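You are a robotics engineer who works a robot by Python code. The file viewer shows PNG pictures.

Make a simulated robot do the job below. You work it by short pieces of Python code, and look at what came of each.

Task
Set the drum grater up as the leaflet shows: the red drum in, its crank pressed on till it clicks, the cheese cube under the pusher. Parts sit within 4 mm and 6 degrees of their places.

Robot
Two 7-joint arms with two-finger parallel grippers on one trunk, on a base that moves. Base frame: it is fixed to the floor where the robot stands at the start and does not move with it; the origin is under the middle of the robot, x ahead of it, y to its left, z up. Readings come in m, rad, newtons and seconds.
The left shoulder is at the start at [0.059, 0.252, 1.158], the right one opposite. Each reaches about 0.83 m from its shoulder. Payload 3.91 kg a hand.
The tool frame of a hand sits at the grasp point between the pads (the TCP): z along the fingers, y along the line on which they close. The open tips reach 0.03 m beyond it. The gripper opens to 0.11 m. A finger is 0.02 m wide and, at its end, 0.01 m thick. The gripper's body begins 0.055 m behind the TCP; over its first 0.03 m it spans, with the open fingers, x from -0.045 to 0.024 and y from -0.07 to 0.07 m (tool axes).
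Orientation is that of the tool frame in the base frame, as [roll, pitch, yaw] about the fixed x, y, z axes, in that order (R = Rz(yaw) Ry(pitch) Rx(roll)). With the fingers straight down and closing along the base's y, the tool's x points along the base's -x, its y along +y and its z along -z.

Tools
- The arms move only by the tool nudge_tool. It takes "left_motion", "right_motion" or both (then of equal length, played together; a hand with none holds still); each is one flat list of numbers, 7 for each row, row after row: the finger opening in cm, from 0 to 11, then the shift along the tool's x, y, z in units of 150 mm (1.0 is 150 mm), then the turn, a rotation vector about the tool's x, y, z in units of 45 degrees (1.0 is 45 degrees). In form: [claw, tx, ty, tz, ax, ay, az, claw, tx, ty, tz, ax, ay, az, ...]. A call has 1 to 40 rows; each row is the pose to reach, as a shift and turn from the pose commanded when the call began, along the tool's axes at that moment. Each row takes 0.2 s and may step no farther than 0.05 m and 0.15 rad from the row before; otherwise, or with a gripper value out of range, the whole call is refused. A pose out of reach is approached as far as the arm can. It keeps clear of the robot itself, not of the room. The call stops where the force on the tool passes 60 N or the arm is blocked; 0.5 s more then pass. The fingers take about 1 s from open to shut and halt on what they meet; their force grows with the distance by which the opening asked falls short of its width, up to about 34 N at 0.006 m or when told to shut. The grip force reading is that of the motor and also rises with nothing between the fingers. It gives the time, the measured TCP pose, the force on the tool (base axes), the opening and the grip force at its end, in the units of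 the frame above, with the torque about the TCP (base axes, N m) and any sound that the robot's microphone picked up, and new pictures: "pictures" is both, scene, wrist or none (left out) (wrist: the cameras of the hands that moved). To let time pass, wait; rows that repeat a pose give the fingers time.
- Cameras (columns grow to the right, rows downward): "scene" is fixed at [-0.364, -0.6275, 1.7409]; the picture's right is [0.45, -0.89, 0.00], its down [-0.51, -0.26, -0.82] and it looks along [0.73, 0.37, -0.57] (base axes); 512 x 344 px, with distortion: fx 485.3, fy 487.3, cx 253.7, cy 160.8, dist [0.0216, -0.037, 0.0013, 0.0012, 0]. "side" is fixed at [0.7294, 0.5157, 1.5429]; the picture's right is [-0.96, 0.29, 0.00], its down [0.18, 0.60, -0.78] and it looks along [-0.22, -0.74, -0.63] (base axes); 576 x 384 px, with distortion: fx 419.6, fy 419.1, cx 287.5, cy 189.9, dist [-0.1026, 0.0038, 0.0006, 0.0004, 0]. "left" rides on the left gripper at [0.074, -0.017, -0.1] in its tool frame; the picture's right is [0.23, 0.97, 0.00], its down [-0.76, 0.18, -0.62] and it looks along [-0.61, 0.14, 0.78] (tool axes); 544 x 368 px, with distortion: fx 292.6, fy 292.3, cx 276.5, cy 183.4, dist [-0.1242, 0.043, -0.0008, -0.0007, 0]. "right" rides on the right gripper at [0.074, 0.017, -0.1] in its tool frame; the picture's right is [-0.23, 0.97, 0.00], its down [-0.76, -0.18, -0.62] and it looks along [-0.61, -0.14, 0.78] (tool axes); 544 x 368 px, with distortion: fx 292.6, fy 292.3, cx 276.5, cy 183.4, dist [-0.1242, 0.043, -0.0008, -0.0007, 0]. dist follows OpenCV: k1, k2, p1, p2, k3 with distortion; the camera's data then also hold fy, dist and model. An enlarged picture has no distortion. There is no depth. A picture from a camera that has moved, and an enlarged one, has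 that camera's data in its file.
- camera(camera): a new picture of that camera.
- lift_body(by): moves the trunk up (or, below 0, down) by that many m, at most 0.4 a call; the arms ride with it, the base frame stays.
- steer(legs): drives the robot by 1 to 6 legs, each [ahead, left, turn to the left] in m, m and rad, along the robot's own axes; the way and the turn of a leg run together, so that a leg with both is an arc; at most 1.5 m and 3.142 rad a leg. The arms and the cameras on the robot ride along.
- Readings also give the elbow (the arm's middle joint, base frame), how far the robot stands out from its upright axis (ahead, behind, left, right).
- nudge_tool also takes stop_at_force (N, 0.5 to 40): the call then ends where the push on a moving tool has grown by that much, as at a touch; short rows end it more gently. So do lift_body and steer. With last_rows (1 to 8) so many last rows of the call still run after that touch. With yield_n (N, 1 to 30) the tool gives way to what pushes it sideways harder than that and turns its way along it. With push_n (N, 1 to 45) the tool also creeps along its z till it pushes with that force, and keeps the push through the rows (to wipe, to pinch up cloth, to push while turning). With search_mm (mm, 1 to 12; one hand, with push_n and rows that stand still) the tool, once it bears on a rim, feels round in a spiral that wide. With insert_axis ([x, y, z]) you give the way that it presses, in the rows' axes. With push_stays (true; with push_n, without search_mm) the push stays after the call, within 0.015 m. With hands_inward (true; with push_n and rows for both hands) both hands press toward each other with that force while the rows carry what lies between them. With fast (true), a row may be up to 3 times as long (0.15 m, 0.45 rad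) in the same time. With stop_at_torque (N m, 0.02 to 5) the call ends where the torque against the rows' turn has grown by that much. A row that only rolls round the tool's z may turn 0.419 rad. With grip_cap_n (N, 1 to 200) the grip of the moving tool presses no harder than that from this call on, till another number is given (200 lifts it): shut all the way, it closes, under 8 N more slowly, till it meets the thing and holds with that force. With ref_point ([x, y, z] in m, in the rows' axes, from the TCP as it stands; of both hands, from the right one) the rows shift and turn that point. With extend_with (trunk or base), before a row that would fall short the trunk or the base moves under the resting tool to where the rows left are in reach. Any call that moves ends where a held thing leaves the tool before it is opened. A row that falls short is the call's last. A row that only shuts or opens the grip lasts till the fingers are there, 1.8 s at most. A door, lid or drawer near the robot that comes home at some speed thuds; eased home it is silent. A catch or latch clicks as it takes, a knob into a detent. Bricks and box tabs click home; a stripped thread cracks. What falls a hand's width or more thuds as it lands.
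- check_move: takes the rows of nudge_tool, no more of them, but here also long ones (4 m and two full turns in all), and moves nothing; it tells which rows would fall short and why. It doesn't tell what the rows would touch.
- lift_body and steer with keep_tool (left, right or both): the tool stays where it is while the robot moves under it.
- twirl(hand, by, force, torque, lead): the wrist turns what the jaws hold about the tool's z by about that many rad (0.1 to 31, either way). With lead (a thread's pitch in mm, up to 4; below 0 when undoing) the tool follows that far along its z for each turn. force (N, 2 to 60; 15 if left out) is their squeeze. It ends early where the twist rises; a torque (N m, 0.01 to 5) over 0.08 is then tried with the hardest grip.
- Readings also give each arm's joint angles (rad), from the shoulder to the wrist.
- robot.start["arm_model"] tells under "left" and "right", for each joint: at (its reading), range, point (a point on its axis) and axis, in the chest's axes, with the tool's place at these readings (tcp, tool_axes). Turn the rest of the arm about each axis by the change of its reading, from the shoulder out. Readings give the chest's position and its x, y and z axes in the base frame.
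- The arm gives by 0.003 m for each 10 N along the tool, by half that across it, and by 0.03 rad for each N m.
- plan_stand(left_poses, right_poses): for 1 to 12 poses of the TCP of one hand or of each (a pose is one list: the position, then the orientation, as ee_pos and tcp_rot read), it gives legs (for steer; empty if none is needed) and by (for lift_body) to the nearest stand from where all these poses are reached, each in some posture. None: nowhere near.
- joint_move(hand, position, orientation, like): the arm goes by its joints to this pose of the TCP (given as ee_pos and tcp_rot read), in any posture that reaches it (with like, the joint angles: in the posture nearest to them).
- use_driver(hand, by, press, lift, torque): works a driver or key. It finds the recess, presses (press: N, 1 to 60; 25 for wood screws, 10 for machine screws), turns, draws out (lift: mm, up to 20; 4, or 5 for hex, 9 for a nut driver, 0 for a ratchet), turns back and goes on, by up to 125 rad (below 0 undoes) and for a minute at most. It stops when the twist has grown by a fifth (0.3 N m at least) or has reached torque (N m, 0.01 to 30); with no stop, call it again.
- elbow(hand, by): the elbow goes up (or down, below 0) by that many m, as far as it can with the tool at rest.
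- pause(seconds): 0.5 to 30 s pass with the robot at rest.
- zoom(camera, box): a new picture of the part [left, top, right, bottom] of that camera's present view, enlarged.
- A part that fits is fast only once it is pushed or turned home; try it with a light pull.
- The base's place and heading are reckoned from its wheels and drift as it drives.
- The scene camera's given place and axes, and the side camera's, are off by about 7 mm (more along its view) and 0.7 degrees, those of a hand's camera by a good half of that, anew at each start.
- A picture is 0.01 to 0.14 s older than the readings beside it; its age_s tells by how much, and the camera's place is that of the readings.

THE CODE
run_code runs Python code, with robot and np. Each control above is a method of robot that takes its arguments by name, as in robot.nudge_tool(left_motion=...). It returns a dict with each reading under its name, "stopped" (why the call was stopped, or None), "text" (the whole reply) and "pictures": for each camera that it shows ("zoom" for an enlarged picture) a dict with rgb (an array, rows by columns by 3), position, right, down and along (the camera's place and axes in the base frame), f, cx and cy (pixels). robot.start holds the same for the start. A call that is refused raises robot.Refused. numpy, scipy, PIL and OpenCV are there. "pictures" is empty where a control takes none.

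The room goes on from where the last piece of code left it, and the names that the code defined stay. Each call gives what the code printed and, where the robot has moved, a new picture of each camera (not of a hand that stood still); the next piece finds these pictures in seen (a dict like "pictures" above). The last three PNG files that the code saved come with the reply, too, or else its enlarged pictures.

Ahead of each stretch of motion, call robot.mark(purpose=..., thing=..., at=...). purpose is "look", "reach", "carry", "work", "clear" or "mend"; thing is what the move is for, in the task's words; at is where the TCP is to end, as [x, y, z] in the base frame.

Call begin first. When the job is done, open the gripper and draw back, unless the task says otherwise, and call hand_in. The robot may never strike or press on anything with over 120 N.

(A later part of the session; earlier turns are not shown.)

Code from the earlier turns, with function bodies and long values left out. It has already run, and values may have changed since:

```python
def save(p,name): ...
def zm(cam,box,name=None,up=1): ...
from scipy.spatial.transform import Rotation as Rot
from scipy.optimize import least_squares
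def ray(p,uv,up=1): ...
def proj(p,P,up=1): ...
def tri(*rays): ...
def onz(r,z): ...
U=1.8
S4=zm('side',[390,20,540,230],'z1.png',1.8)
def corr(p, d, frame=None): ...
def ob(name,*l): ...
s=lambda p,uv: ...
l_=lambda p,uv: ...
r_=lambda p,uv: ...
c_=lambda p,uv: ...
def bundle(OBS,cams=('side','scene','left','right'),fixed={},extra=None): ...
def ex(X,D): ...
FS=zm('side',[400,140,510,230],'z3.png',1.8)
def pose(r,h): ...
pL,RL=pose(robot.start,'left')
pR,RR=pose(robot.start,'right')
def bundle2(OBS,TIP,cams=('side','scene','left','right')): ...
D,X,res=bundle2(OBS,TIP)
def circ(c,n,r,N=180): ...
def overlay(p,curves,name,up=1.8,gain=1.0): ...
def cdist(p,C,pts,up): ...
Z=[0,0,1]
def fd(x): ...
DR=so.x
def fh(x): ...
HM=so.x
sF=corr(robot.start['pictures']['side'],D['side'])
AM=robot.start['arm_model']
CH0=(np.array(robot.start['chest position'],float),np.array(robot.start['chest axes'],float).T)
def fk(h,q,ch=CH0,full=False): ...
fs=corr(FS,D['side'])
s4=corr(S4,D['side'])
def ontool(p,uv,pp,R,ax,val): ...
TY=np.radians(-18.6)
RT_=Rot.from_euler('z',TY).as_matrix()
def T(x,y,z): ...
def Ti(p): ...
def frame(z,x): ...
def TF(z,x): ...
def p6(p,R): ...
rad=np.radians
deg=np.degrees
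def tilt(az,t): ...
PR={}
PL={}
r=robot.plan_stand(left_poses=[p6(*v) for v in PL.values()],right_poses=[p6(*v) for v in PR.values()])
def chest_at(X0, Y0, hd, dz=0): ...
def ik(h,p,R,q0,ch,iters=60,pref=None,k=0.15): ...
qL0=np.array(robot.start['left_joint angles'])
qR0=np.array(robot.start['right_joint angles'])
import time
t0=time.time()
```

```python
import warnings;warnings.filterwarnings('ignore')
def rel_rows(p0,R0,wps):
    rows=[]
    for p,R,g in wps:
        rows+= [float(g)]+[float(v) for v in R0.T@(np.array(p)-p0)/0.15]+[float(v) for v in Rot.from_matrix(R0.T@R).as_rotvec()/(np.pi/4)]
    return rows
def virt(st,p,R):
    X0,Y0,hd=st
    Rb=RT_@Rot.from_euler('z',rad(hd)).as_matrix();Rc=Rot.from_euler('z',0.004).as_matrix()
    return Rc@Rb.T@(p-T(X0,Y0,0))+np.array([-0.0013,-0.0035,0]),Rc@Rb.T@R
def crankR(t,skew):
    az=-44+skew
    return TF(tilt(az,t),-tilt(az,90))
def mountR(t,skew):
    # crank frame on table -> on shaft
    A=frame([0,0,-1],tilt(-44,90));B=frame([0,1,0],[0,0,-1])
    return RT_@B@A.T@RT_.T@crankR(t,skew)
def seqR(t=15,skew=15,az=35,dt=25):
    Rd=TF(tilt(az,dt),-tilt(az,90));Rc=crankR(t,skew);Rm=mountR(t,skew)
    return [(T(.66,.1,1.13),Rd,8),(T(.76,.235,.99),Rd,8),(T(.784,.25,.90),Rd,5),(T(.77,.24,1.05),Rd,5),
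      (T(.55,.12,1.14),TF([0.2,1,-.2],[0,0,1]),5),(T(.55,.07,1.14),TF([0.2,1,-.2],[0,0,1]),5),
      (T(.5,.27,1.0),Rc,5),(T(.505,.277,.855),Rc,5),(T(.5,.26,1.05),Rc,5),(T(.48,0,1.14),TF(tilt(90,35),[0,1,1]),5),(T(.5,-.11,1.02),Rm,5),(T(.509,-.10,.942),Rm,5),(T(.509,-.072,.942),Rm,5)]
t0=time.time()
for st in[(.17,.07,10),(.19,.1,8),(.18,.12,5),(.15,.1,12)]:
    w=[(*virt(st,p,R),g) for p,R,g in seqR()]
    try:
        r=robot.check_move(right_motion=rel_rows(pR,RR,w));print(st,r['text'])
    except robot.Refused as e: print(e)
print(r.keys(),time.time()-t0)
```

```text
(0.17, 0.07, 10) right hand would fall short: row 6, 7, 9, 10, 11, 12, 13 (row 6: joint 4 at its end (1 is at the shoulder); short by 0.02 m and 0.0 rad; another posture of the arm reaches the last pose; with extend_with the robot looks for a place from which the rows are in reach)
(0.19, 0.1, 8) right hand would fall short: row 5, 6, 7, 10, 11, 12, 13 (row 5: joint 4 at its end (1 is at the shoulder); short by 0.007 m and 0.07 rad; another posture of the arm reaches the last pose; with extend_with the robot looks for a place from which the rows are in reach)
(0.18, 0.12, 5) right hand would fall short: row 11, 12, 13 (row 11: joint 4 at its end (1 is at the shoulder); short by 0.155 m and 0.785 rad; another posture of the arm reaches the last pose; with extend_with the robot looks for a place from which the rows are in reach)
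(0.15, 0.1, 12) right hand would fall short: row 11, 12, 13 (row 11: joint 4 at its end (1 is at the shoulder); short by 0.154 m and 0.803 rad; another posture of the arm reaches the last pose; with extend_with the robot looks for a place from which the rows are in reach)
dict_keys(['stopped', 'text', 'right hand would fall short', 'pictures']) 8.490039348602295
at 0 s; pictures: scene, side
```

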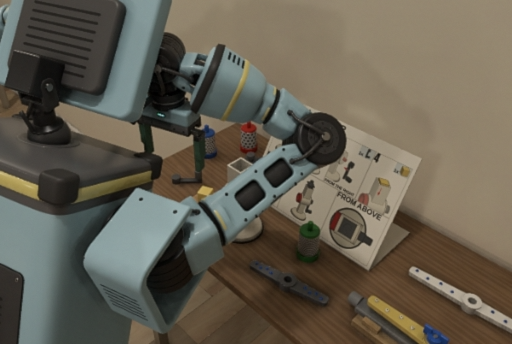

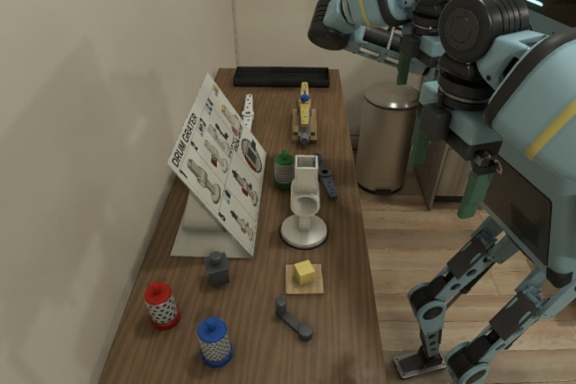

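```python
def rotax(ax,a): return Rot.from_rotvec(np.array(ax,float)/np.linalg.norm(ax)*rad(a)).as_matrix()
DT=35
Rd=TF(tilt(30,DT),-tilt(30,90))
def handR(cdir,roll=0):
    # right-hand orientation with the drum's collar pointing along cdir (table frame); roll 0: camera toward the robot, 90: camera up
    c=np.array(cdir,float);c/=np.linalg.norm(c)
    b=np.cross([0,0,1.],c);b/=np.linalg.norm(b)
    b=rotax(c,roll)@b
    z=c*np.cos(rad(DT))-b*np.sin(rad(DT));x=c*np.sin(rad(DT))+b*np.cos(rad(DT))
    return TF(z,x)
cd_=np.array([-.2,1,-.1]);cd_/=np.linalg.norm(cd_)
HP=np.array([.61,.2,1.11])
def seqR(t=15,skew=15):
    Rc=crankR(t,skew);Rm=mountR(t,skew);Rh=handR(cd_,20)
    return [(T(.66,.1,1.13),Rd,8),(T(.75,.23,.97),Rd,8),(T(.784,.25,.90),Rd,5),(T(.77,.24,1.03),Rd,5),
      (T(*HP),Rh,5),(T(*(HP-cd_*.05)),Rh,5),
      (T(.52,.26,1.0),Rc,5),(T(.505,.277,.855),Rc,5),(T(.53,.24,1.05),Rc,5),(T(.55,0,1.12),TF(tilt(90,35),[0,1,1]),5),(T(.53,-.11,1.02),Rm,5),(T(.509,-.10,.942),Rm,5),(T(.509,-.072,.942),Rm,5)]
def seqL():
    Rh=TF(-cd_,[0,0,1]);Ri=TF([0,-1,0],[0,0,1])
    return [(T(*(HP+cd_*.17)),Rh,8),(T(*(HP+cd_*.095)),Rh,8),(T(.58,.50,1.10),Rh,8),(T(.509,.2,.95),Ri,8),(T(.509,.065,.937),Ri,8),(T(.509,.13,.96),Ri,8)]
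for st in[(.10,.08,18.6),(.12,.13,8),(.10,.13,10),(.08,.11,15)]:
    w=[(*virt(st,p,R),g) for p,R,g in seqR()]
    r=robot.check_move(right_motion=rel_rows(pR,RR,w));print(st,r['text'])
    w=[(*virt(st,p,R),g) for p,R,g in seqL()]
    r=robot.check_move(left_motion=rel_rows(pL,RL,w));print(st,r['text'])
    ch=chest_at(*st)
    for h,sq,q in(('right',seqR(),qR0),('left',seqL(),qL0)):
        for p,R,g in sq:
            q,e,m,pts=ik(h,p,R,q,ch,iters=30)
            print('  ',h,'err %.3f'%e,'margin %.2f j%d'%(m.min(),m.argmin()+1),np.round(q,2),'elbow',np.round(Ti(pts[3]),2),'wrist',np.round(Ti(pts[5]),2))
```

```text
short by 0.027 m and 0.192 rad; another posture of the arm reaches the last pose; with extend_with the robot looks for a place from which the rows are in reach)
(0.12, 0.13, 8) every row is in reach
   right err 0.000 margin 0.55 j4 [ 2.14  0.65 -1.33  1.97 -1.84  1.46 -2.21] elbow [ 0.51 -0.25  1.2 ] wrist [0.57 0.05 1.29]
   right err 0.000 margin 0.64 j2 [ 2.01  0.24 -1.68  1.41 -2.03  1.06 -2.2 ] elbow [ 0.55 -0.11  1.16] wrist [0.66 0.18 1.13]
   right err 0.000 margin 0.51 j2 [ 1.93  0.1  -1.78  1.12 -2.01  0.88 -2.29] elbow [ 0.54 -0.07  1.13] wrist [0.69 0.2  1.06]
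   right err 0.000 margin 0.59 j2 [ 2.13  0.19 -1.68  1.29 -1.86  1.07 -2.31] elbow [ 0.55 -0.09  1.2 ] wrist [0.68 0.19 1.19]
   right err 0.000 margin 0.35 j4 [ 1.63  0.68 -1.13  2.16 -2.26  0.7  -0.79] elbow [ 0.5  -0.26  1.07] wrist [0.54 0.03 1.16]
   right err 0.000 margin 0.33 j4 [ 1.6   0.83 -1.06  2.19 -2.07  0.64 -0.95] elbow [ 0.47 -0.3   1.07] wrist [ 0.55 -0.02  1.17]
   right err 0.000 margin 0.35 j2 [ 2.23 -0.05 -1.71  1.68 -1.54  1.59 -0.79] elbow [ 0.53 -0.02  1.23] wrist [0.48 0.28 1.18]
   right err 0.000 margin 0.26 j2 [ 1.95 -0.15 -1.88  1.58 -1.81  1.47 -0.72] elbow [0.52 0.01 1.13] wrist [0.46 0.3  1.04]
   right err 0.000 margin 0.42 j6 [ 2.36  0.02 -1.69  1.7  -1.42  1.59 -0.85] elbow [ 0.52 -0.04  1.27] wrist [0.49 0.26 1.23]
   right err 0.000 margin 0.36 j4 [ 2.13  1.14 -1.31  2.16 -1.1   1.27 -0.37] elbow [ 0.42 -0.37  1.19] wrist [ 0.55 -0.11  1.28]
   right err 0.000 margin 0.40 j4 [ 1.62  1.66 -1.51  2.12 -0.23  0.85 -2.01] elbow [ 0.26 -0.44  1.16] wrist [ 0.52 -0.29  1.07]
   right err 0.000 margin 0.42 j4 [ 1.38  1.6  -1.53  2.09 -0.14  0.77 -2.31] elbow [ 0.28 -0.44  1.15] wrist [ 0.5  -0.28  0.99]
   right err 0.000 margin 0.37 j4 [ 1.27  1.55 -1.41  2.14 -0.17  0.67 -2.27] elbow [ 0.29 -0.43  1.14] wrist [ 0.5  -0.26  0.99]
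   left err 0.000 margin 0.67 j4 [ 1.49  1.09 -1.17  1.84 -0.11  0.81 -1.65] elbow [0.27 0.69 1.08] wrist [0.54 0.55 1.07]
   left err 0.000 margin 0.64 j4 [ 1.51  0.92 -1.16  1.88 -0.23  0.63 -1.55] elbow [0.31 0.66 1.06] wrist [0.55 0.48 1.08]
   left err 0.000 margin 0.79 j6 [ 1.4   1.18 -0.99  1.54 -0.12  1.22 -1.6 ] elbow [0.23 0.7  1.09] wrist [0.54 0.69 1.08]
   left err 0.000 margin 0.61 j4 [ 1.23  0.75 -1.25  1.91 -0.53  0.64 -1.64] elbow [0.31 0.62 0.98] wrist [0.51 0.39 0.95]
   left err 0.000 margin 0.73 j4 [ 1.26  0.41 -1.36  1.79 -0.74  0.41 -1.5 ] elbow [0.36 0.53 0.95] wrist [0.51 0.26 0.94]
   left err 0.000 margin 0.61 j4 [ 1.24  0.58 -1.26  1.9  -0.74  0.51 -1.45] elbow [0.34 0.58 0.96] wrist [0.51 0.32 0.96]
(0.1, 0.13, 10) right hand would fall short: row 7, 8, 9 (row 7: the arm would meet the other arm; short by 0.019 m and 0.14 rad; another posture of the arm reaches the last pose; with extend_with the robot looks for a place from which the rows are in reach)
(0.1, 0.13, 10) every row is in reach
   right err 0.000 margin 0.55 j6 [ 2.13  0.69 -1.32  1.93 -1.84  1.46 -2.25] elbow [ 0.5  -0.24  1.2 ] wrist [0.57 0.05 1.29]
   right err 0.000 margin 0.67 j2 [ 2.    0.27 -1.67  1.37 -2.02  1.05 -2.25] elbow [ 0.54 -0.11  1.15] wrist [0.66 0.18 1.13]
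   right err 0.000 margin 0.53 j2 [ 1.92  0.13 -1.77  1.07 -1.97  0.87 -2.35] elbow [ 0.53 -0.06  1.12] wrist [0.69 0.2  1.06]
   right err 0.000 margin 0.61 j2 [ 2.12  0.21 -1.68  1.24 -1.85  1.06 -2.36] elbow [ 0.53 -0.09  1.19] wrist [0.68 0.19 1.19]
   right err 0.000 margin 0.39 j4 [ 1.65  0.73 -1.14  2.13 -2.22  0.65 -0.82] elbow [ 0.49 -0.26  1.08] wrist [0.54 0.03 1.16]
   right err 0.000 margin 0.36 j4 [ 1.63  0.88 -1.09  2.15 -2.02  0.59 -0.99] elbow [ 0.46 -0.3   1.08] wrist [ 0.55 -0.02  1.17]
   right err 0.000 margin 0.40 j2 [ 2.23  0.   -1.72  1.66 -1.55  1.59 -0.82] elbow [ 0.52 -0.02  1.23] wrist [0.48 0.28 1.18]
   right err 0.000 margin 0.31 j2 [ 1.95 -0.1  -1.88  1.57 -1.81  1.46 -0.75] elbow [0.51 0.01 1.13] wrist [0.46 0.3  1.04]
   right err 0.000 margin 0.42 j6 [ 2.35  0.06 -1.71  1.68 -1.44  1.59 -0.88] elbow [ 0.51 -0.04  1.27] wrist [0.49 0.26 1.23]
   right err 0.000 margin 0.40 j4 [ 2.13  1.16 -1.33  2.11 -1.1   1.29 -0.41] elbow [ 0.41 -0.37  1.18] wrist [ 0.55 -0.11  1.28]
   right err 0.000 margin 0.44 j4 [ 1.64  1.67 -1.53  2.07 -0.21  0.87 -2.01] elbow [ 0.26 -0.43  1.16] wrist [ 0.52 -0.29  1.07]
   right err 0.000 margin 0.46 j4 [ 1.41  1.6  -1.55  2.05 -0.12  0.78 -2.32] elbow [ 0.28 -0.43  1.15] wrist [ 0.5  -0.28  0.99]
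   right err 0.000 margin 0.41 j4 [ 1.29  1.56 -1.43  2.1  -0.14  0.69 -2.29] elbow [ 0.29 -0.43  1.14] wrist [ 0.5  -0.26  0.99]
   left err 0.000 margin 0.79 j4 [ 1.52  0.97 -1.16  1.73 -0.17  0.85 -1.6 ] elbow [0.26 0.68 1.07] wrist [0.54 0.55 1.07]
   left err 0.000 margin 0.75 j4 [ 1.54  0.81 -1.16  1.76 -0.28  0.68 -1.51] elbow [0.3  0.65 1.06] wrist [0.55 0.48 1.08]
   left err 0.000 margin 0.75 j6 [ 1.47  1.05 -1.01  1.42 -0.18  1.25 -1.55] elbow [0.23 0.69 1.08] wrist [0.54 0.69 1.08]
   left err 0.000 margin 0.72 j4 [ 1.26  0.66 -1.24  1.8  -0.55  0.7  -1.62] elbow [0.29 0.61 0.98] wrist [0.51 0.39 0.95]
   left err 0.000 margin 0.74 j2 [ 1.27  0.34 -1.34  1.68 -0.73  0.49 -1.51] elbow [0.34 0.51 0.95] wrist [0.51 0.26 0.94]
   left err 0.000 margin 0.72 j4 [ 1.26  0.5  -1.24  1.79 -0.74  0.59 -1.45] elbow [0.32 0.56 0.96] wrist [0.51 0.32 0.96]
(0.08, 0.11, 15) right hand would fall short: row 7, 8, 9 (row 7: the arm would meet the other arm; short by 0.008 m and 0.052 rad; another posture of the arm reaches the last pose; with extend_with the robot looks for a place from which the rows are in reach)
(0.08, 0.11, 15) every row is in reach
   right err 0.000 margin 0.54 j6 [ 2.12  0.74 -1.32  1.92 -1.86  1.47 -2.24] elbow [ 0.51 -0.24  1.2 ] wrist [0.57 0.05 1.29]
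   right err 0.000 margin 0.73 j2 [ 2.    0.33 -1.66  1.34 -2.02  1.05 -2.25] elbow [ 0.54 -0.11  1.15] wrist [0.66 0.18 1.13]
   right err 0.000 margin 0.58 j2 [ 1.91  0.18 -1.76  1.03 -1.97  0.87 -2.36] elbow [ 0.53 -0.06  1.12] wrist [0.69 0.2  1.06]
   right err 0.000 margin 0.64 j7 [ 2.12  0.27 -1.68  1.2  -1.85  1.07 -2.36] elbow [ 0.53 -0.09  1.19] wrist [0.68 0.19 1.19]
   right err 0.000 margin 0.40 j4 [ 1.65  0.79 -1.13  2.11 -2.25  0.65 -0.78] elbow [ 0.49 -0.26  1.08] wrist [0.54 0.03 1.16]
   right err 0.000 margin 0.37 j4 [ 1.61  0.93 -1.07  2.14 -2.06  0.59 -0.95] elbow [ 0.47 -0.3   1.09] wrist [ 0.55 -0.02  1.17]
   right err 0.000 margin 0.41 j6 [ 2.21  0.06 -1.72  1.62 -1.56  1.6  -0.83] elbow [ 0.52 -0.02  1.22] wrist [0.48 0.28 1.18]
   right err 0.000 margin 0.36 j2 [ 1.95 -0.04 -1.87  1.52 -1.8   1.45 -0.76] elbow [0.51 0.01 1.13] wrist [0.46 0.3  1.04]
   right err 0.000 margin 0.41 j6 [ 2.34  0.12 -1.73  1.64 -1.44  1.6  -0.89] elbow [ 0.51 -0.04  1.26] wrist [0.49 0.26 1.23]
   right err 0.000 margin 0.40 j4 [ 2.13  1.22 -1.33  2.11 -1.12  1.28 -0.38] elbow [ 0.42 -0.37  1.18] wrist [ 0.55 -0.11  1.28]
   right err 0.000 margin 0.42 j4 [ 1.74  1.73 -1.63  2.09 -0.2   0.83 -2.02] elbow [ 0.26 -0.44  1.16] wrist [ 0.52 -0.29  1.07]
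   right err 0.000 margin 0.44 j4 [ 1.51  1.66 -1.68  2.07 -0.05  0.75 -2.37] elbow [ 0.29 -0.44  1.15] wrist [ 0.5  -0.28  0.99]
   right err 0.000 margin 0.40 j4 [ 1.39  1.61 -1.55  2.12 -0.05  0.66 -2.36] elbow [ 0.3  -0.43  1.15] wrist [ 0.5  -0.26  0.99]
   left err 0.000 margin 1.01 j4 [ 1.58  0.79 -1.18  1.51 -0.22  0.98 -1.56] elbow [0.24 0.64 1.06] wrist [0.54 0.55 1.07]
   left err 0.000 margin 0.97 j4 [ 1.58  0.65 -1.17  1.55 -0.32  0.82 -1.49] elbow [0.28 0.61 1.05] wrist [0.55 0.48 1.08]
   left err 0.000 margin 0.61 j6 [ 1.59  0.82 -1.06  1.14 -0.25  1.39 -1.53] elbow [0.24 0.65 1.07] wrist [0.54 0.69 1.08]
   left err 0.000 margin 0.89 j4 [ 1.32  0.54 -1.24  1.62 -0.55  0.84 -1.61] elbow [0.26 0.58 0.98] wrist [0.51 0.39 0.95]
   left err 0.000 margin 0.64 j2 [ 1.3   0.24 -1.31  1.53 -0.71  0.64 -1.54] elbow [0.31 0.49 0.95] wrist [0.51 0.26 0.94]
   left err 0.000 margin 0.79 j2 [ 1.3   0.39 -1.23  1.63 -0.71  0.73 -1.48] elbow [0.29 0.53 0.96] wrist [0.51 0.32 0.96]
at 0 s; pictures: scene, side
```

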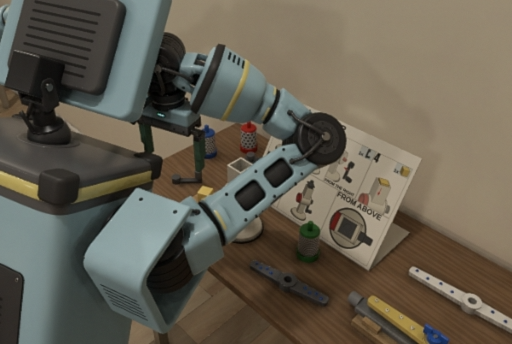

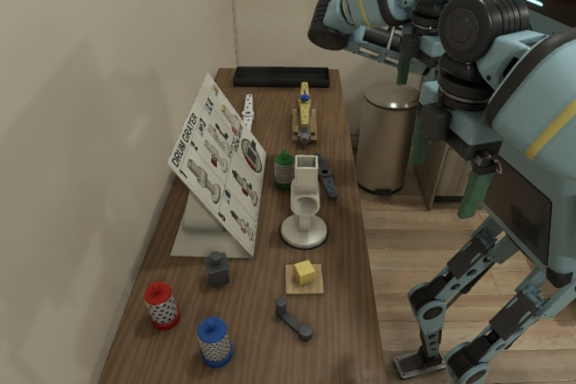

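```python
SK=zm('side',[265,290,325,345],'z1.png',1.8)
SP=zm('side',[195,245,240,292],'z2.png',1.8)
SH=zm('side',[280,145,335,200],'z3.png',1.8)
LK=zm('left',[175,85,245,145]);SC=zm('side',[275,255,335,300]);CK=zm('scene',[165,160,225,200]);RH=zm('right',[250,160,335,250]);LM=zm('left',[0,10,90,100])
ST=(.11,.12,10)
sR=seqR();sL=seqL()
Lw=[sL[0]]*4+[sL[1],sL[1],sL[2],sL[2],sL[2],sL[3],sL[4],sL[4],sL[4]]
r=robot.check_move(right_motion=rel_rows(pR,RR,[(*virt(ST,p,R),g) for p,R,g in sR]),left_motion=rel_rows(pL,RL,[(*virt(ST,p,R),g) for p,R,g in Lw]));print(r['text'])
```

```text
every row is in reach
at 0 s; pictures: scene, side, z1.png, z2.png, z3.png
```

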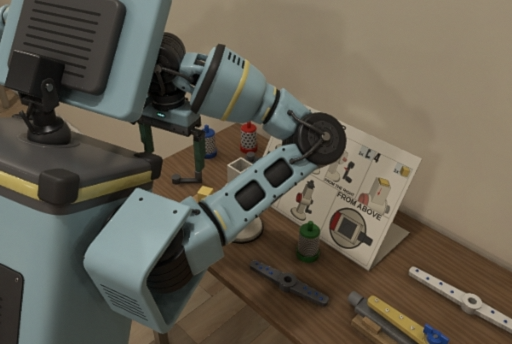

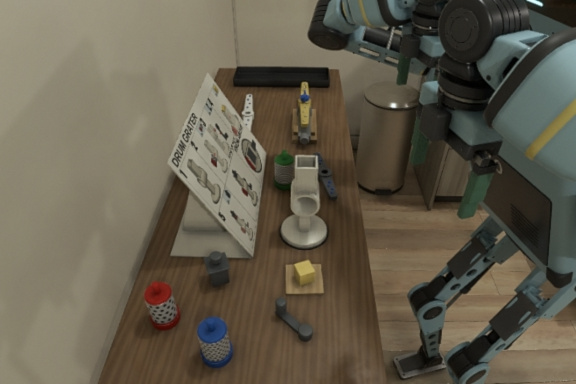

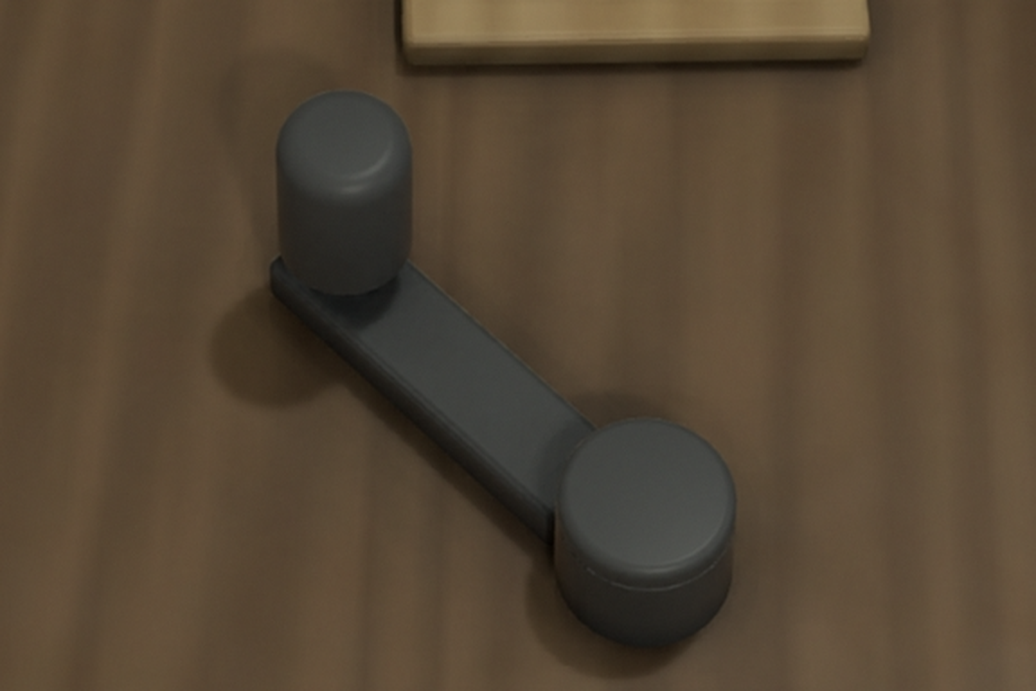

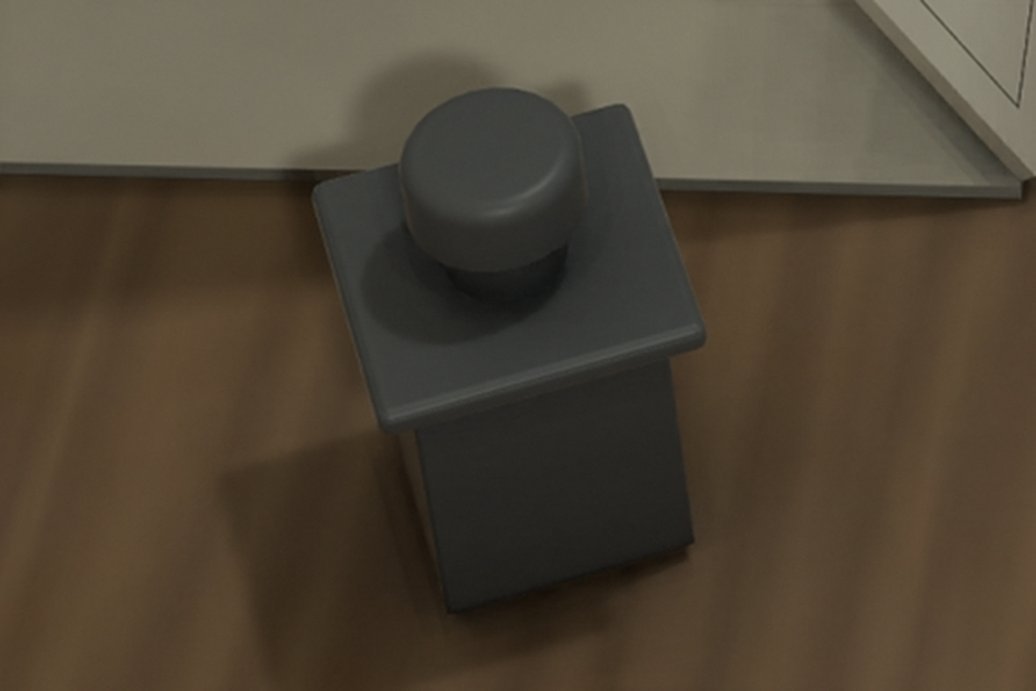

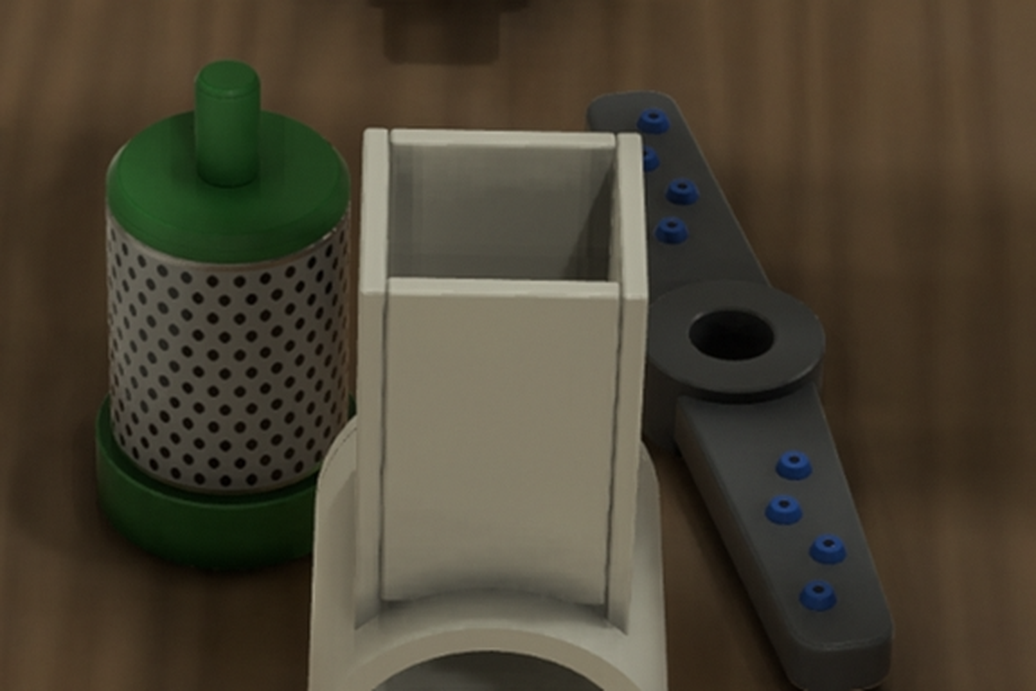

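```python
def show(p,name,up=1.8,gain=1.0): overlay(p,[],name,up,gain)
show(LK,'z1.png',gain=1.5);show(CK,'z2.png',gain=1.5);show(RH,'z3.png')
```

```text
at 0 s; pictures: z1.png, z2.png, z3.png
```

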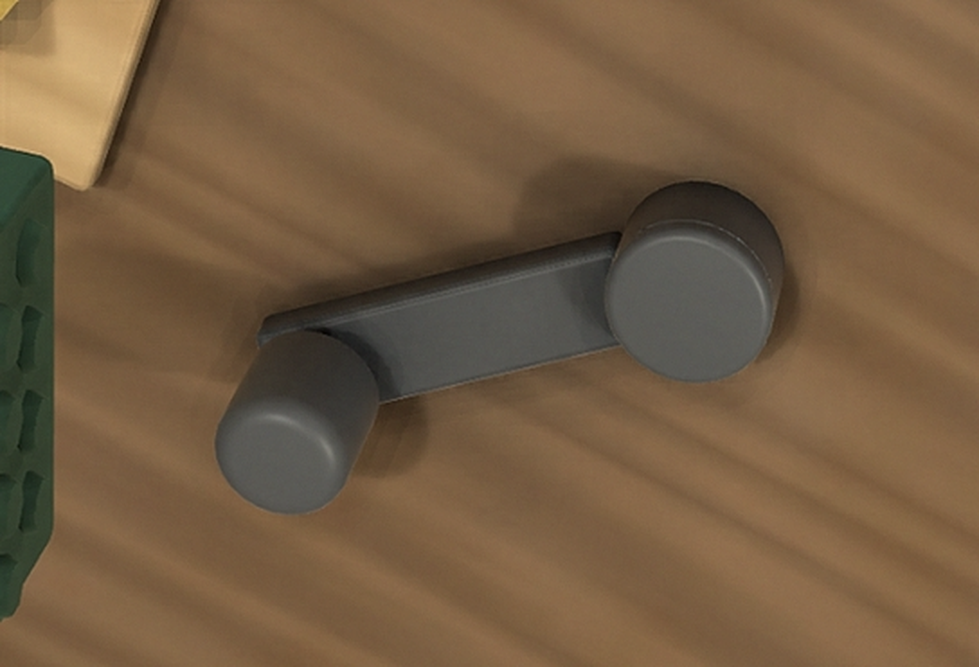

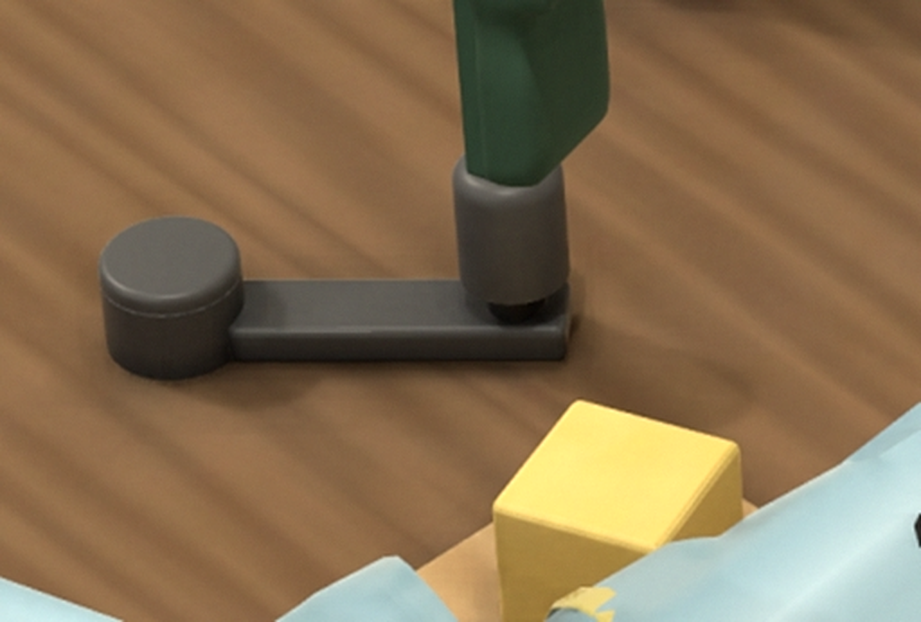

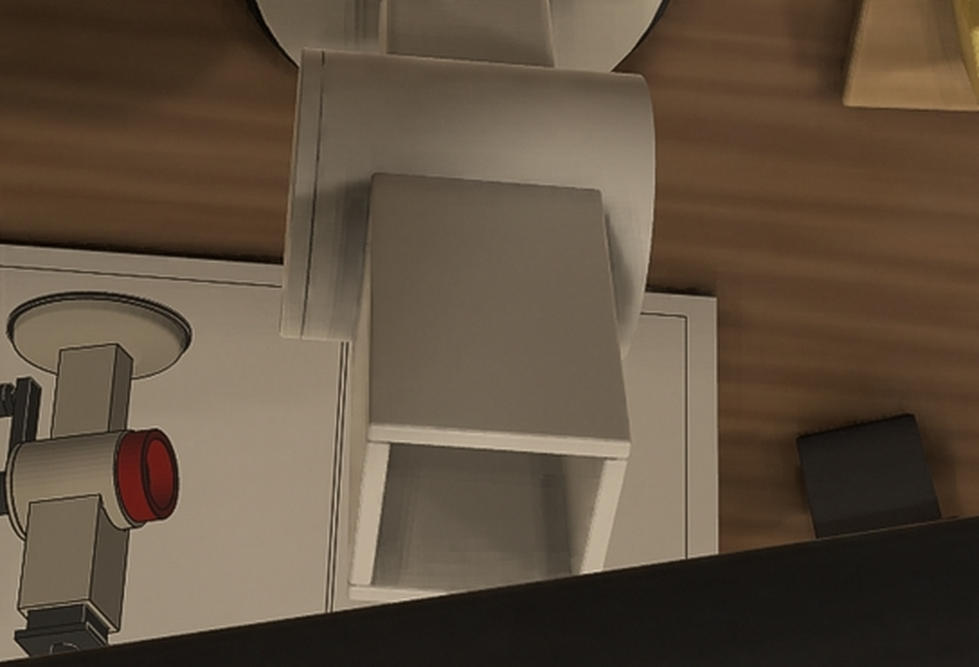

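```python
sk=corr(SK,D['side']);lk=corr(LK,D['left']);ck=corr(CK,D['scene']);sp=corr(SP,D['side']);sh=corr(SH,D['side']);rh=corr(RH,D['right'])
def fk_(x):
    cx,cy,z0,z1,z2,r,r2=x;r_=[]
    r_+=cdist(sk,circ([cx,cy,z0],Z,r),[(575,612),(610,638),(650,646),(695,631),(727,595)],U)
    r_+=cdist(ck,circ([cx,cy,z0],Z,r),[(112,357),(140,375),(175,379),(210,370)],U)
    r_+=cdist(lk,circ([cx,cy,z0],Z,r),[(645,200),(700,181),(750,196),(778,232)],U)
    r_+=cdist(sk,circ([cx,cy,z1],Z,r),[(590,572),(620,586),(650,590),(690,581)],U)
    r_+=cdist(ck,circ([cx,cy,z1],Z,r),[(110,300),(135,313),(170,318),(200,313)],U)
    r_+=cdist(lk,circ([cx,cy,z1],Z,r),[(660,222),(700,221),(740,240),(768,275)],U)
    r_+=cdist(sk,circ([cx,cy,z2],Z,r-.0005),[(590,433),(645,418),(700,437),(730,475)],U)
    r_+=cdist(ck,circ([cx,cy,z2],Z,r-.0005),[(120,233),(175,216),(220,230)],U)
    r_+=cdist(lk,circ([cx,cy,z2],Z,r-.0005),[(615,340),(650,373),(695,382),(740,368)],U)
    return r_
so=least_squares(fk_,[.567,.1,.823,.838,.842,.014,0],x_scale=.01);print(so.x,np.abs(so.fun).max());HB=so.x
print('arm edges',[Ti(onz(ray(lk,uv,U),.8235)) for uv in[(266,316),(615,232)]],[Ti(onz(ray(lk,uv,U),.830)) for uv in[(382,404),(618,345)]])
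print('arm',[Ti(onz(ray(ck,uv,U),.8235)) for uv in[(240,361),(565,359)]],[Ti(onz(ray(ck,uv,U),.830)) for uv in[(245,281),(460,280)]])
print('pusher bottom',[Ti(onz(ray(sp,uv,U),.8231)) for uv in[(449,613),(694,543)]],[Ti(onz(ray(rh,uv,U),.8231)) for uv in[(797,436),(913,413)]])
for z in(.875,.877,.879):
    q=np.array([Ti(onz(ray(sp,uv,U),z)) for uv in[(312,187),(627,101),(706,329),(383,421)]]);print(z,q.mean(0),np.linalg.norm(q-np.roll(q,1,0),axis=1),deg(np.arctan2(*(q[0]-q[1]+q[3]-q[2])[[1,0]])))
for nm,p,l in(('in side',sh,[(391,141),(615,147),(618,283),(387,277)]),('out side',sh,[(363,128),(641,133),(648,298),(359,292)]),('in right',rh,[(389,444),(607,459)]),('out right',rh,[(368,427),(631,444),(349,599)])):
    print(nm,np.array([Ti(onz(ray(p,uv,U),1.0301)) for uv in l]))
print(Ti(HM[:3]),Ti(HB[:3]),Ti(DR[:3]))
# end plate
def fe(x):
    C=circ(T(.5093,x[0],.9372),T(0,1,0),.0316);return cdist(rh,C,[(298,80),(290,170),(284,260),(281,320)],U)
print('end',least_squares(fe,[-.04],x_scale=.01).x)
```

```text
[0.5677 0.1011 0.8235 0.8388 0.8431 0.0137 0.    ] 4.849724307924214
arm edges [array([0.5553, 0.2177, 0.8235]), array([0.5097, 0.2622, 0.8235])] [array([0.5565, 0.241 , 0.83  ]), array([0.5248, 0.271 , 0.83  ])]
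arm [array([0.5091, 0.2619, 0.8235]), array([0.5551, 0.2176, 0.8235])] [array([0.5209, 0.2746, 0.83  ]), array([0.5514, 0.245 , 0.83  ])]
pusher bottom [array([0.7018, 0.1688, 0.8231]), array([0.6678, 0.1548, 0.8231])] [array([0.6839, 0.1246, 0.8231]), array([0.6704, 0.1583, 0.8231])]
0.875 [0.6916 0.1455 0.875 ] [0.0464 0.047  0.0464 0.0466] 22.931513633026963
0.877 [0.6911 0.1472 0.877 ] [0.0462 0.0469 0.0462 0.0464] 22.931513633026995
0.879 [0.6906 0.1489 0.879 ] [0.0461 0.0467 0.0461 0.0463] 22.931513633026995
in side [[ 0.5287 -0.0246  1.0301]
 [ 0.4905 -0.0242  1.0301]
 [ 0.4907  0.0151  1.0301]
 [ 0.5287  0.0148  1.0301]]
out side [[ 0.5335 -0.0284  1.0301]
 [ 0.4859 -0.0286  1.0301]
 [ 0.4858  0.0191  1.0301]
 [ 0.5333  0.0192  1.0301]]
in right [[ 0.4904 -0.0245  1.0301]
 [ 0.4903  0.015   1.0301]]
out right [[ 0.4865 -0.0286  1.0301]
 [ 0.4861  0.0187  1.0301]
 [ 0.5329 -0.0279  1.0301]]
[0.5095 0.0309 0.9372] [0.5058 0.2769 0.8235] [0.7837 0.2496 0.8231]
end [-0.0437]
at 0 s; pictures: none, as the robot has not moved
```

```python
robot.mark(purpose='reach',thing='red drum',at=[0.822,-0.013,0.90])
r=robot.steer(legs=[[0.137,0.092,-0.154]])
print(r['text']);last=r
```

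```text
clock: 2.1
left_ee_pos: [0.5643, 0.1702, 1.2218]
left_tcp_rot: [-3.138, -0.001, 2.991]
left_contact_force: [-0.8, 0.7, 0.1]
left_wrist_torque: [-0.02, -0.02, -0.03]
left_opening: 0.11
left_finger_force: 0.1
left_joint angles: [2.48, 0.627, -1.37, 1.822, -1.049, 1.911, -1.812]
left_elbow: [0.5115, 0.4484, 1.2934]
right_ee_pos: [0.3844, -0.095, 1.199]
right_tcp_rot: [3.141, 0.001, 2.991]
right_contact_force: [-0.3, 0.8, 0.2]
right_wrist_torque: [-0.03, 0.01, 0.03]
right_opening: 0.11
right_finger_force: 0.0
right_joint angles: [2.218, 0.504, -0.892, 2.244, -0.878, 2.011, -1.173]
right_elbow: [0.4288, -0.3592, 1.2429]
trunk travel left (down, up): [-0.419, 0.095]
robot x, y, heading: [0.1433, 0.0805, -0.152]
stands out: [0.449, 0.283, 0.492, 0.468]
chest position: [0.1811, 0.0726, 1.1655]
chest axes: [[0.8979, -0.1375, -0.4182], [0.1515, 0.9885, 0.0003], [0.4133, -0.0636, 0.9084]]
at 2 s; pictures: scene, right, left, side
```

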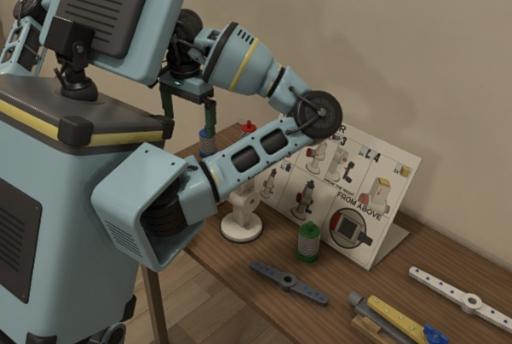

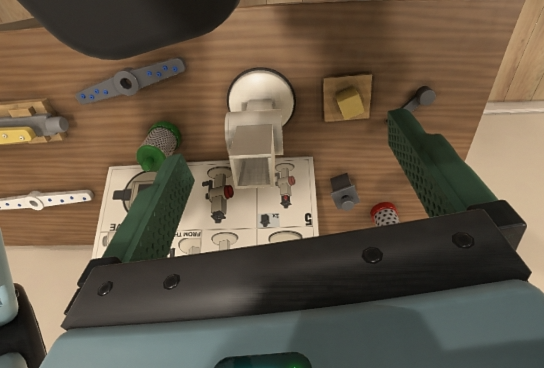

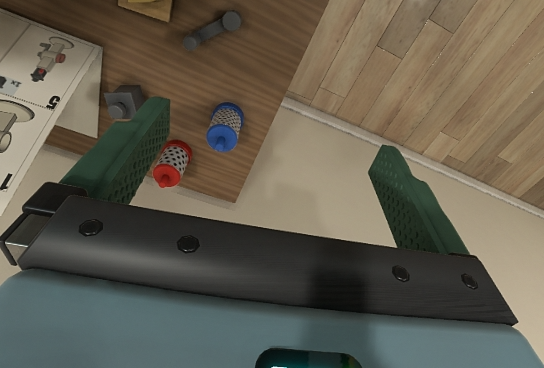

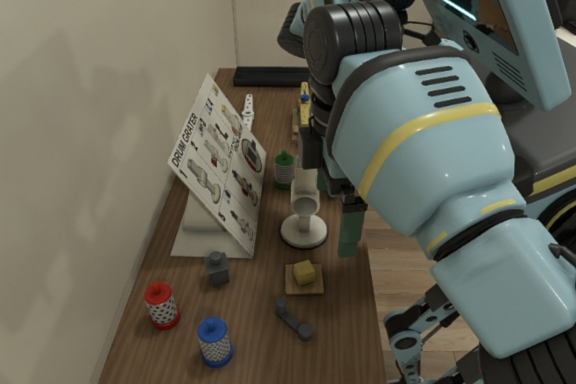

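```python
R2=zm('right',[215,55,375,195]);L3=zm('left',[90,0,260,195]);C3=zm('scene',[212,175,272,250])
pts=[X[n][None] for n in X]
overlay(corr(R2,D['right']),pts,'z1.png',gain=1.1);overlay(corr(L3,D['left']),pts+[np.array([[DR[0],DR[1],DR[9]]])],'z2.png',gain=1.3)
overlay(corr(C3,D['scene']),[circ(T(.5095,-.042,.9372),T(0,1,0),.0316)],'z3.png',gain=1.3)
```

```text
at 2 s; pictures: z1.png, z2.png, z3.png
```

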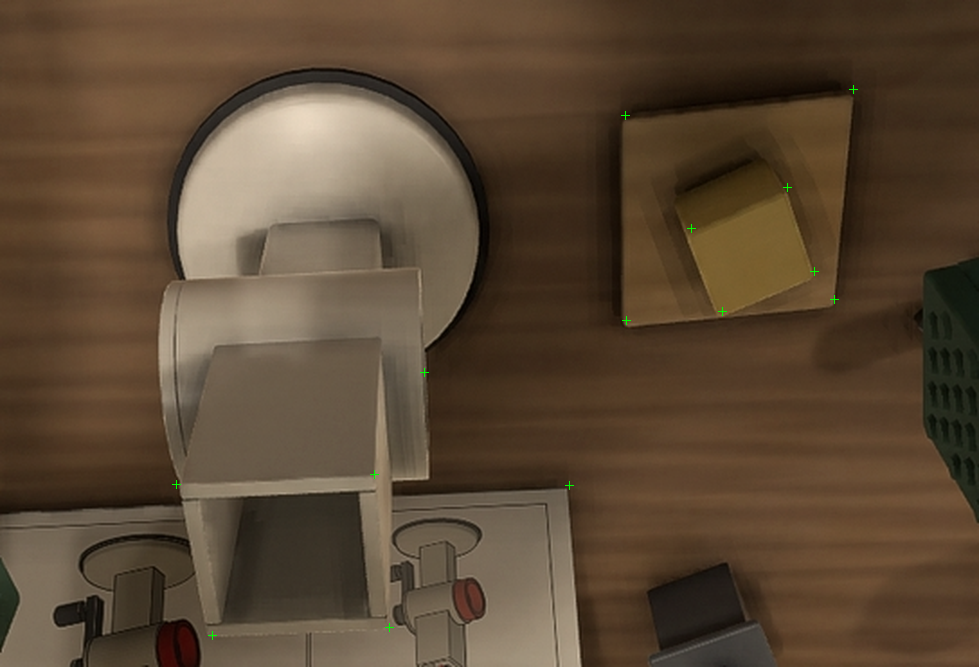

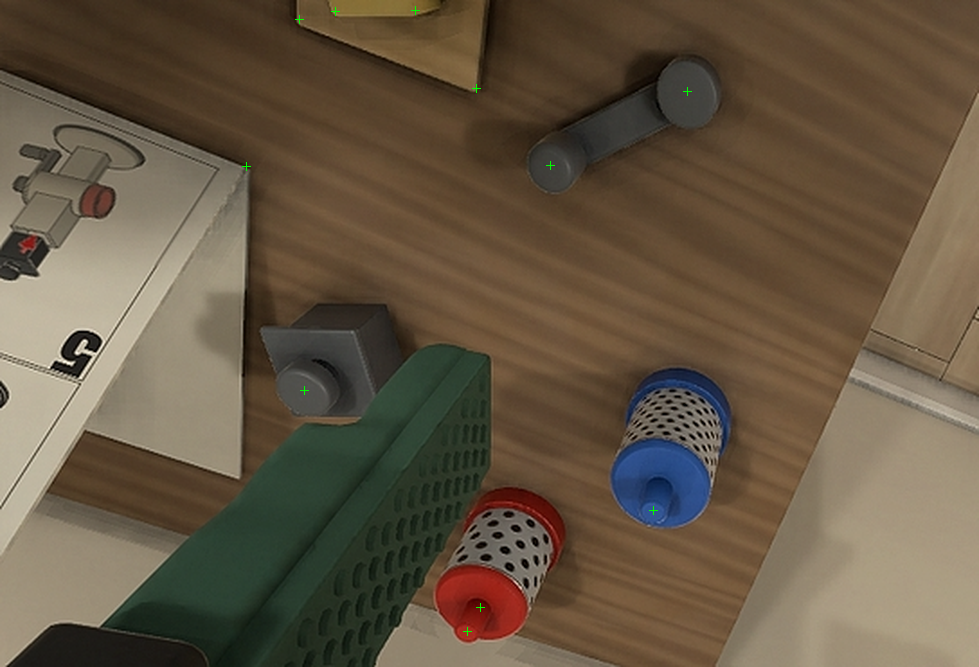

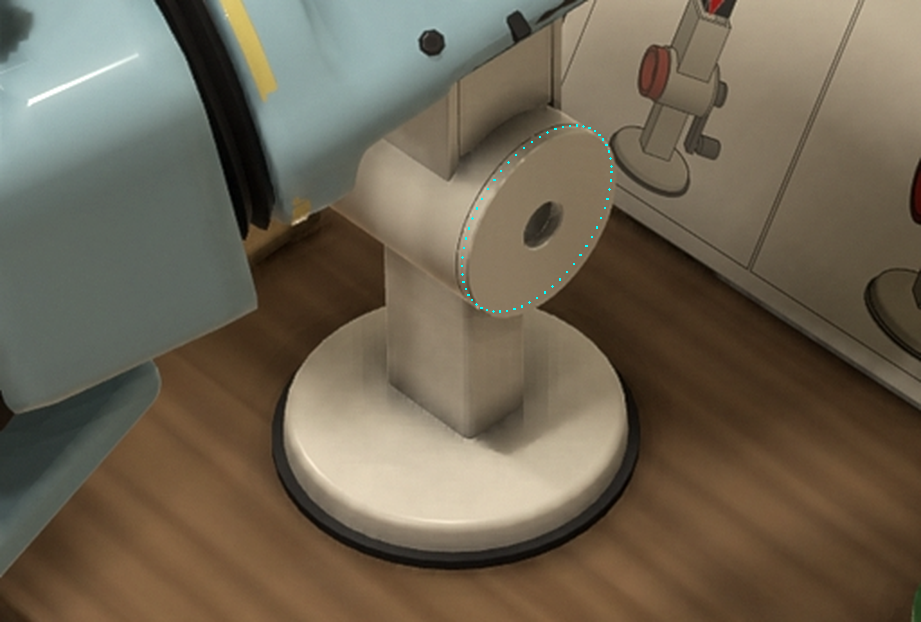

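```python
from scipy.interpolate import CubicSpline, PchipInterpolator
from scipy.spatial.transform import RotationSpline
def dense(p0,R0,g0,wps,M=400):
    P=np.array([p0]+[w[0] for w in wps]);Rs=Rot.from_matrix([R0]+[w[1] for w in wps]);G=np.array([g0]+[w[2] for w in wps],float)
    d=np.maximum(np.linalg.norm(np.diff(P,axis=0),axis=1),(Rs[:-1].inv()*Rs[1:]).magnitude()*0.28)+1e-6
    s=np.r_[0,np.cumsum(d)]/d.sum()
    fP=PchipInterpolator(s,P) if len(P)>2 else (lambda u:P[0]+np.outer(u,P[1]-P[0]))
    Q=Rs.as_quat()
    for i in range(1,len(Q)):
        if Q[i]@Q[i-1]<0:Q[i]*=-1
    rv=(Rs[-1].inv()*Rs).as_rotvec()
    fR=PchipInterpolator(s,rv) if len(P)>2 else (lambda u:rv[0]+np.outer(u,rv[1]-rv[0]))
    return lambda u:(fP(u),(Rs[-1]*Rot.from_rotvec(fR(u))).as_matrix(),np.interp(u,s,G))
def ease(N,a=0.25):
    t=np.linspace(0,1,2001);v=np.minimum(1,np.minimum(t/a,(1-t)/a)+0.08);s=np.cumsum(v);s=(s-s[0])/(s[-1]-s[0])
    return np.interp(np.arange(1,N+1)/N,t,s)
GR={'left':11.,'right':11.}
def plan(vmax=0.04,wmax=0.135,N=None,**W):
    F={h:dense(*pose(last,h),GR[h],w) for h,w in W.items()}
    for n in ([N] if N else range(2,41)):
        u=np.r_[0,ease(n)];ok=True;out={}
        for h,f in F.items():
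            P,R,G=f(u);Rr=Rot.from_matrix(R)
            if np.linalg.norm(np.diff(P,axis=0),axis=1).max()>vmax or (Rr[:-1].inv()*Rr[1:]).magnitude().max()>wmax: ok=False
            out[h]=list(zip(P[1:],R[1:],G[1:]))
        if ok or N: return out
    raise RuntimeError('too long')
def kw(pl): return {h+'_motion':rel_rows(*pose(last,h),w) for h,w in pl.items()}
def brief(r):
    print('stopped:',r['stopped'],'clock',r['clock'])
    for h in('left','right'):
        p,R=pose(r,h);print(h,'T',Ti(p),'z',Ti(R[:,2]),'x',Ti(R[:,0]),'F(T)',np.round(Ti(r[h+'_contact_force']),1),'tq',np.round(Ti(r[h+'_wrist_torque']),2),'open',r[h+'_opening'],'grip',r[h+'_finger_force'],'\n   q',r[h+'_joint angles'],'elbow',np.round(Ti(r[h+'_elbow']),3))
    known=('left_','right_','clock','trunk','robot x','stands','chest')
    print([l for l in r['text'].split('\n') if not l.startswith(known)])
def run(pl,**k):
    global last
    r=robot.nudge_tool(**kw(pl),**k);last=r
    for h in pl: GR[h]=float(pl[h][-1][2])
    brief(r);return r
def check(pl): print(len(list(pl.values())[0]),'rows:',robot.check_move(**kw(pl))['text'])
zd=tilt(30,DT);Gd=np.array([.7837,.2496,.885])-zd*0.012
RhL=TF(-cd_,[0,0,1])
pl=plan(right=[(T(*(Gd-zd*0.20)),Rd,8.5)],left=[(T(.53,.41,1.16),(Rot.from_matrix([pose(last,'left')[1],RhL]).mean()).as_matrix(),9.5),(T(*(HP+cd_*.175)),RhL,8.2)])
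check(pl);print(Gd-zd*.2)
```

```text
21 rows: every row is in reach
[0.6784 0.1888 1.0587]
at 2 s; pictures: scene, side
```

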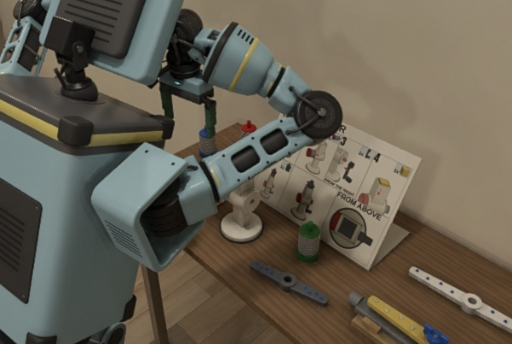

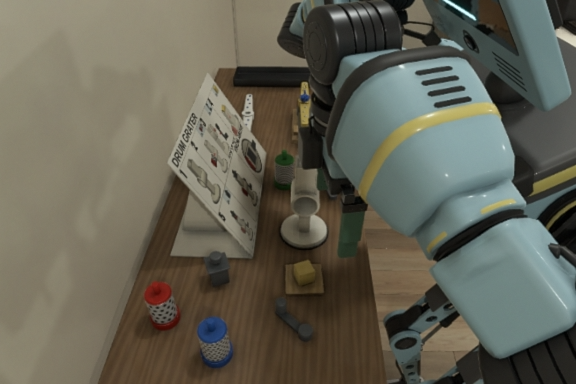

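```python
robot.mark(purpose='reach',thing='red drum',at=[float(v) for v in T(*Gd)])
r=run(pl)
```

```text
stopped: None clock 6.7
left T [0.5764 0.3716 1.0932] z [ 0.1947 -0.9762  0.0956] x [-0.0174  0.0941  0.9954] F(T) [-0.1 -0.6  1. ] tq [-0.02  0.03 -0.04] open 0.0832 grip 0.0 
   q [1.656, 1.045, -1.365, 1.735, -0.005, 0.88, -1.731] elbow [0.257 0.68  1.102]
right T [0.6785 0.1893 1.0581] z [ 0.4968  0.2884 -0.8185] x [-0.709  -0.409  -0.5745] F(T) [-0.3  0.6  0.5] tq [-0.01  0.03 -0.04] open 0.086 grip 0.0 
   q [2.094, 0.421, -1.522, 1.759, -1.988, 1.311, -2.098] elbow [ 0.537 -0.169  1.191]
["left joints allow a turn about the tool's z of: [2.094, -5.236]", "right joints allow a turn about the tool's z of: [5.76, -1.047]"]
at 7 s; pictures: scene, right, left, side
```

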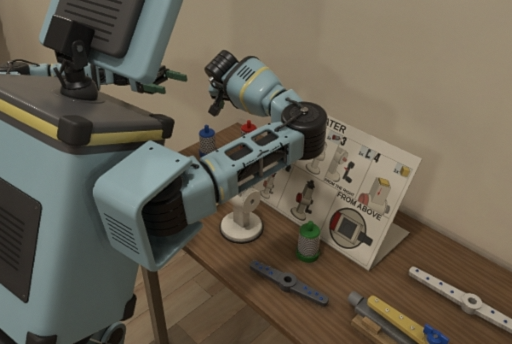

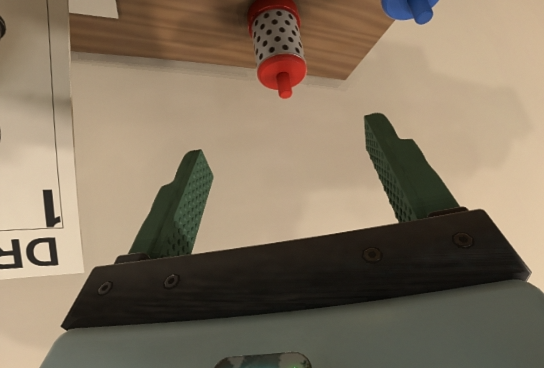

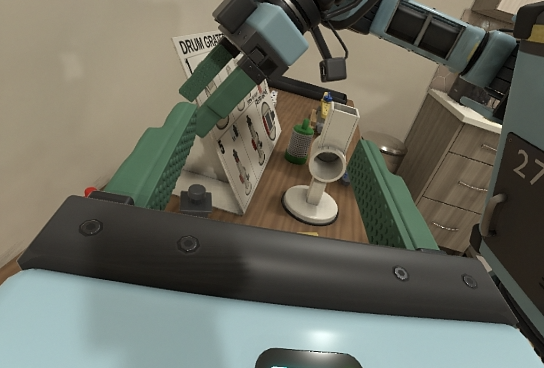

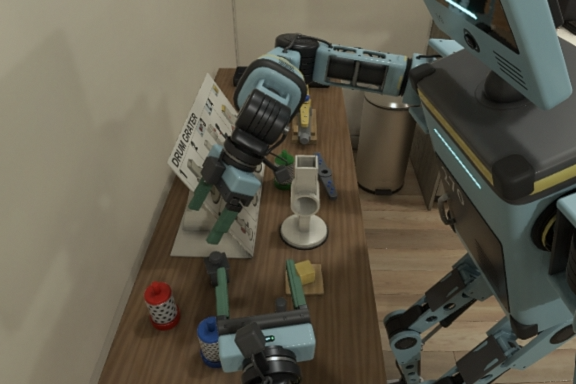

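```python
st2=last
L4=zm('left',[275,95,375,230]);R3=zm('right',[225,0,335,105]);S5=zm('side',[195,195,315,315])
mc=[circ(HM[:3],T(0,1,0),HM[4]),circ(HM[:3],T(0,1,0),HM[5])]
def drumc(c=DR): return [circ([c[0],c[1],z],Z,r) for z,r in((c[2],c[6]),(c[3],c[6]),(c[4],c[7]),(c[5],c[8]),(c[9],c[10]))]
overlay(corr(L4,D['left']),pts+mc,'z1.png');overlay(corr(R3,D['right']),drumc(),'z2.png')
def tips(r,h):
    p,R=pose(r,h);o=r[h+'_opening']/2+.0002
    return [(p+R@np.array([sx*.0095,sy*o,.03]))[None] for sx in(1,-1) for sy in(1,-1)]
overlay(corr(S5,D['side']),tips(last,'left')+tips(last,'right'),'z3.png',gain=1.4)
```

```text
at 7 s; pictures: z1.png, z2.png, z3.png
```

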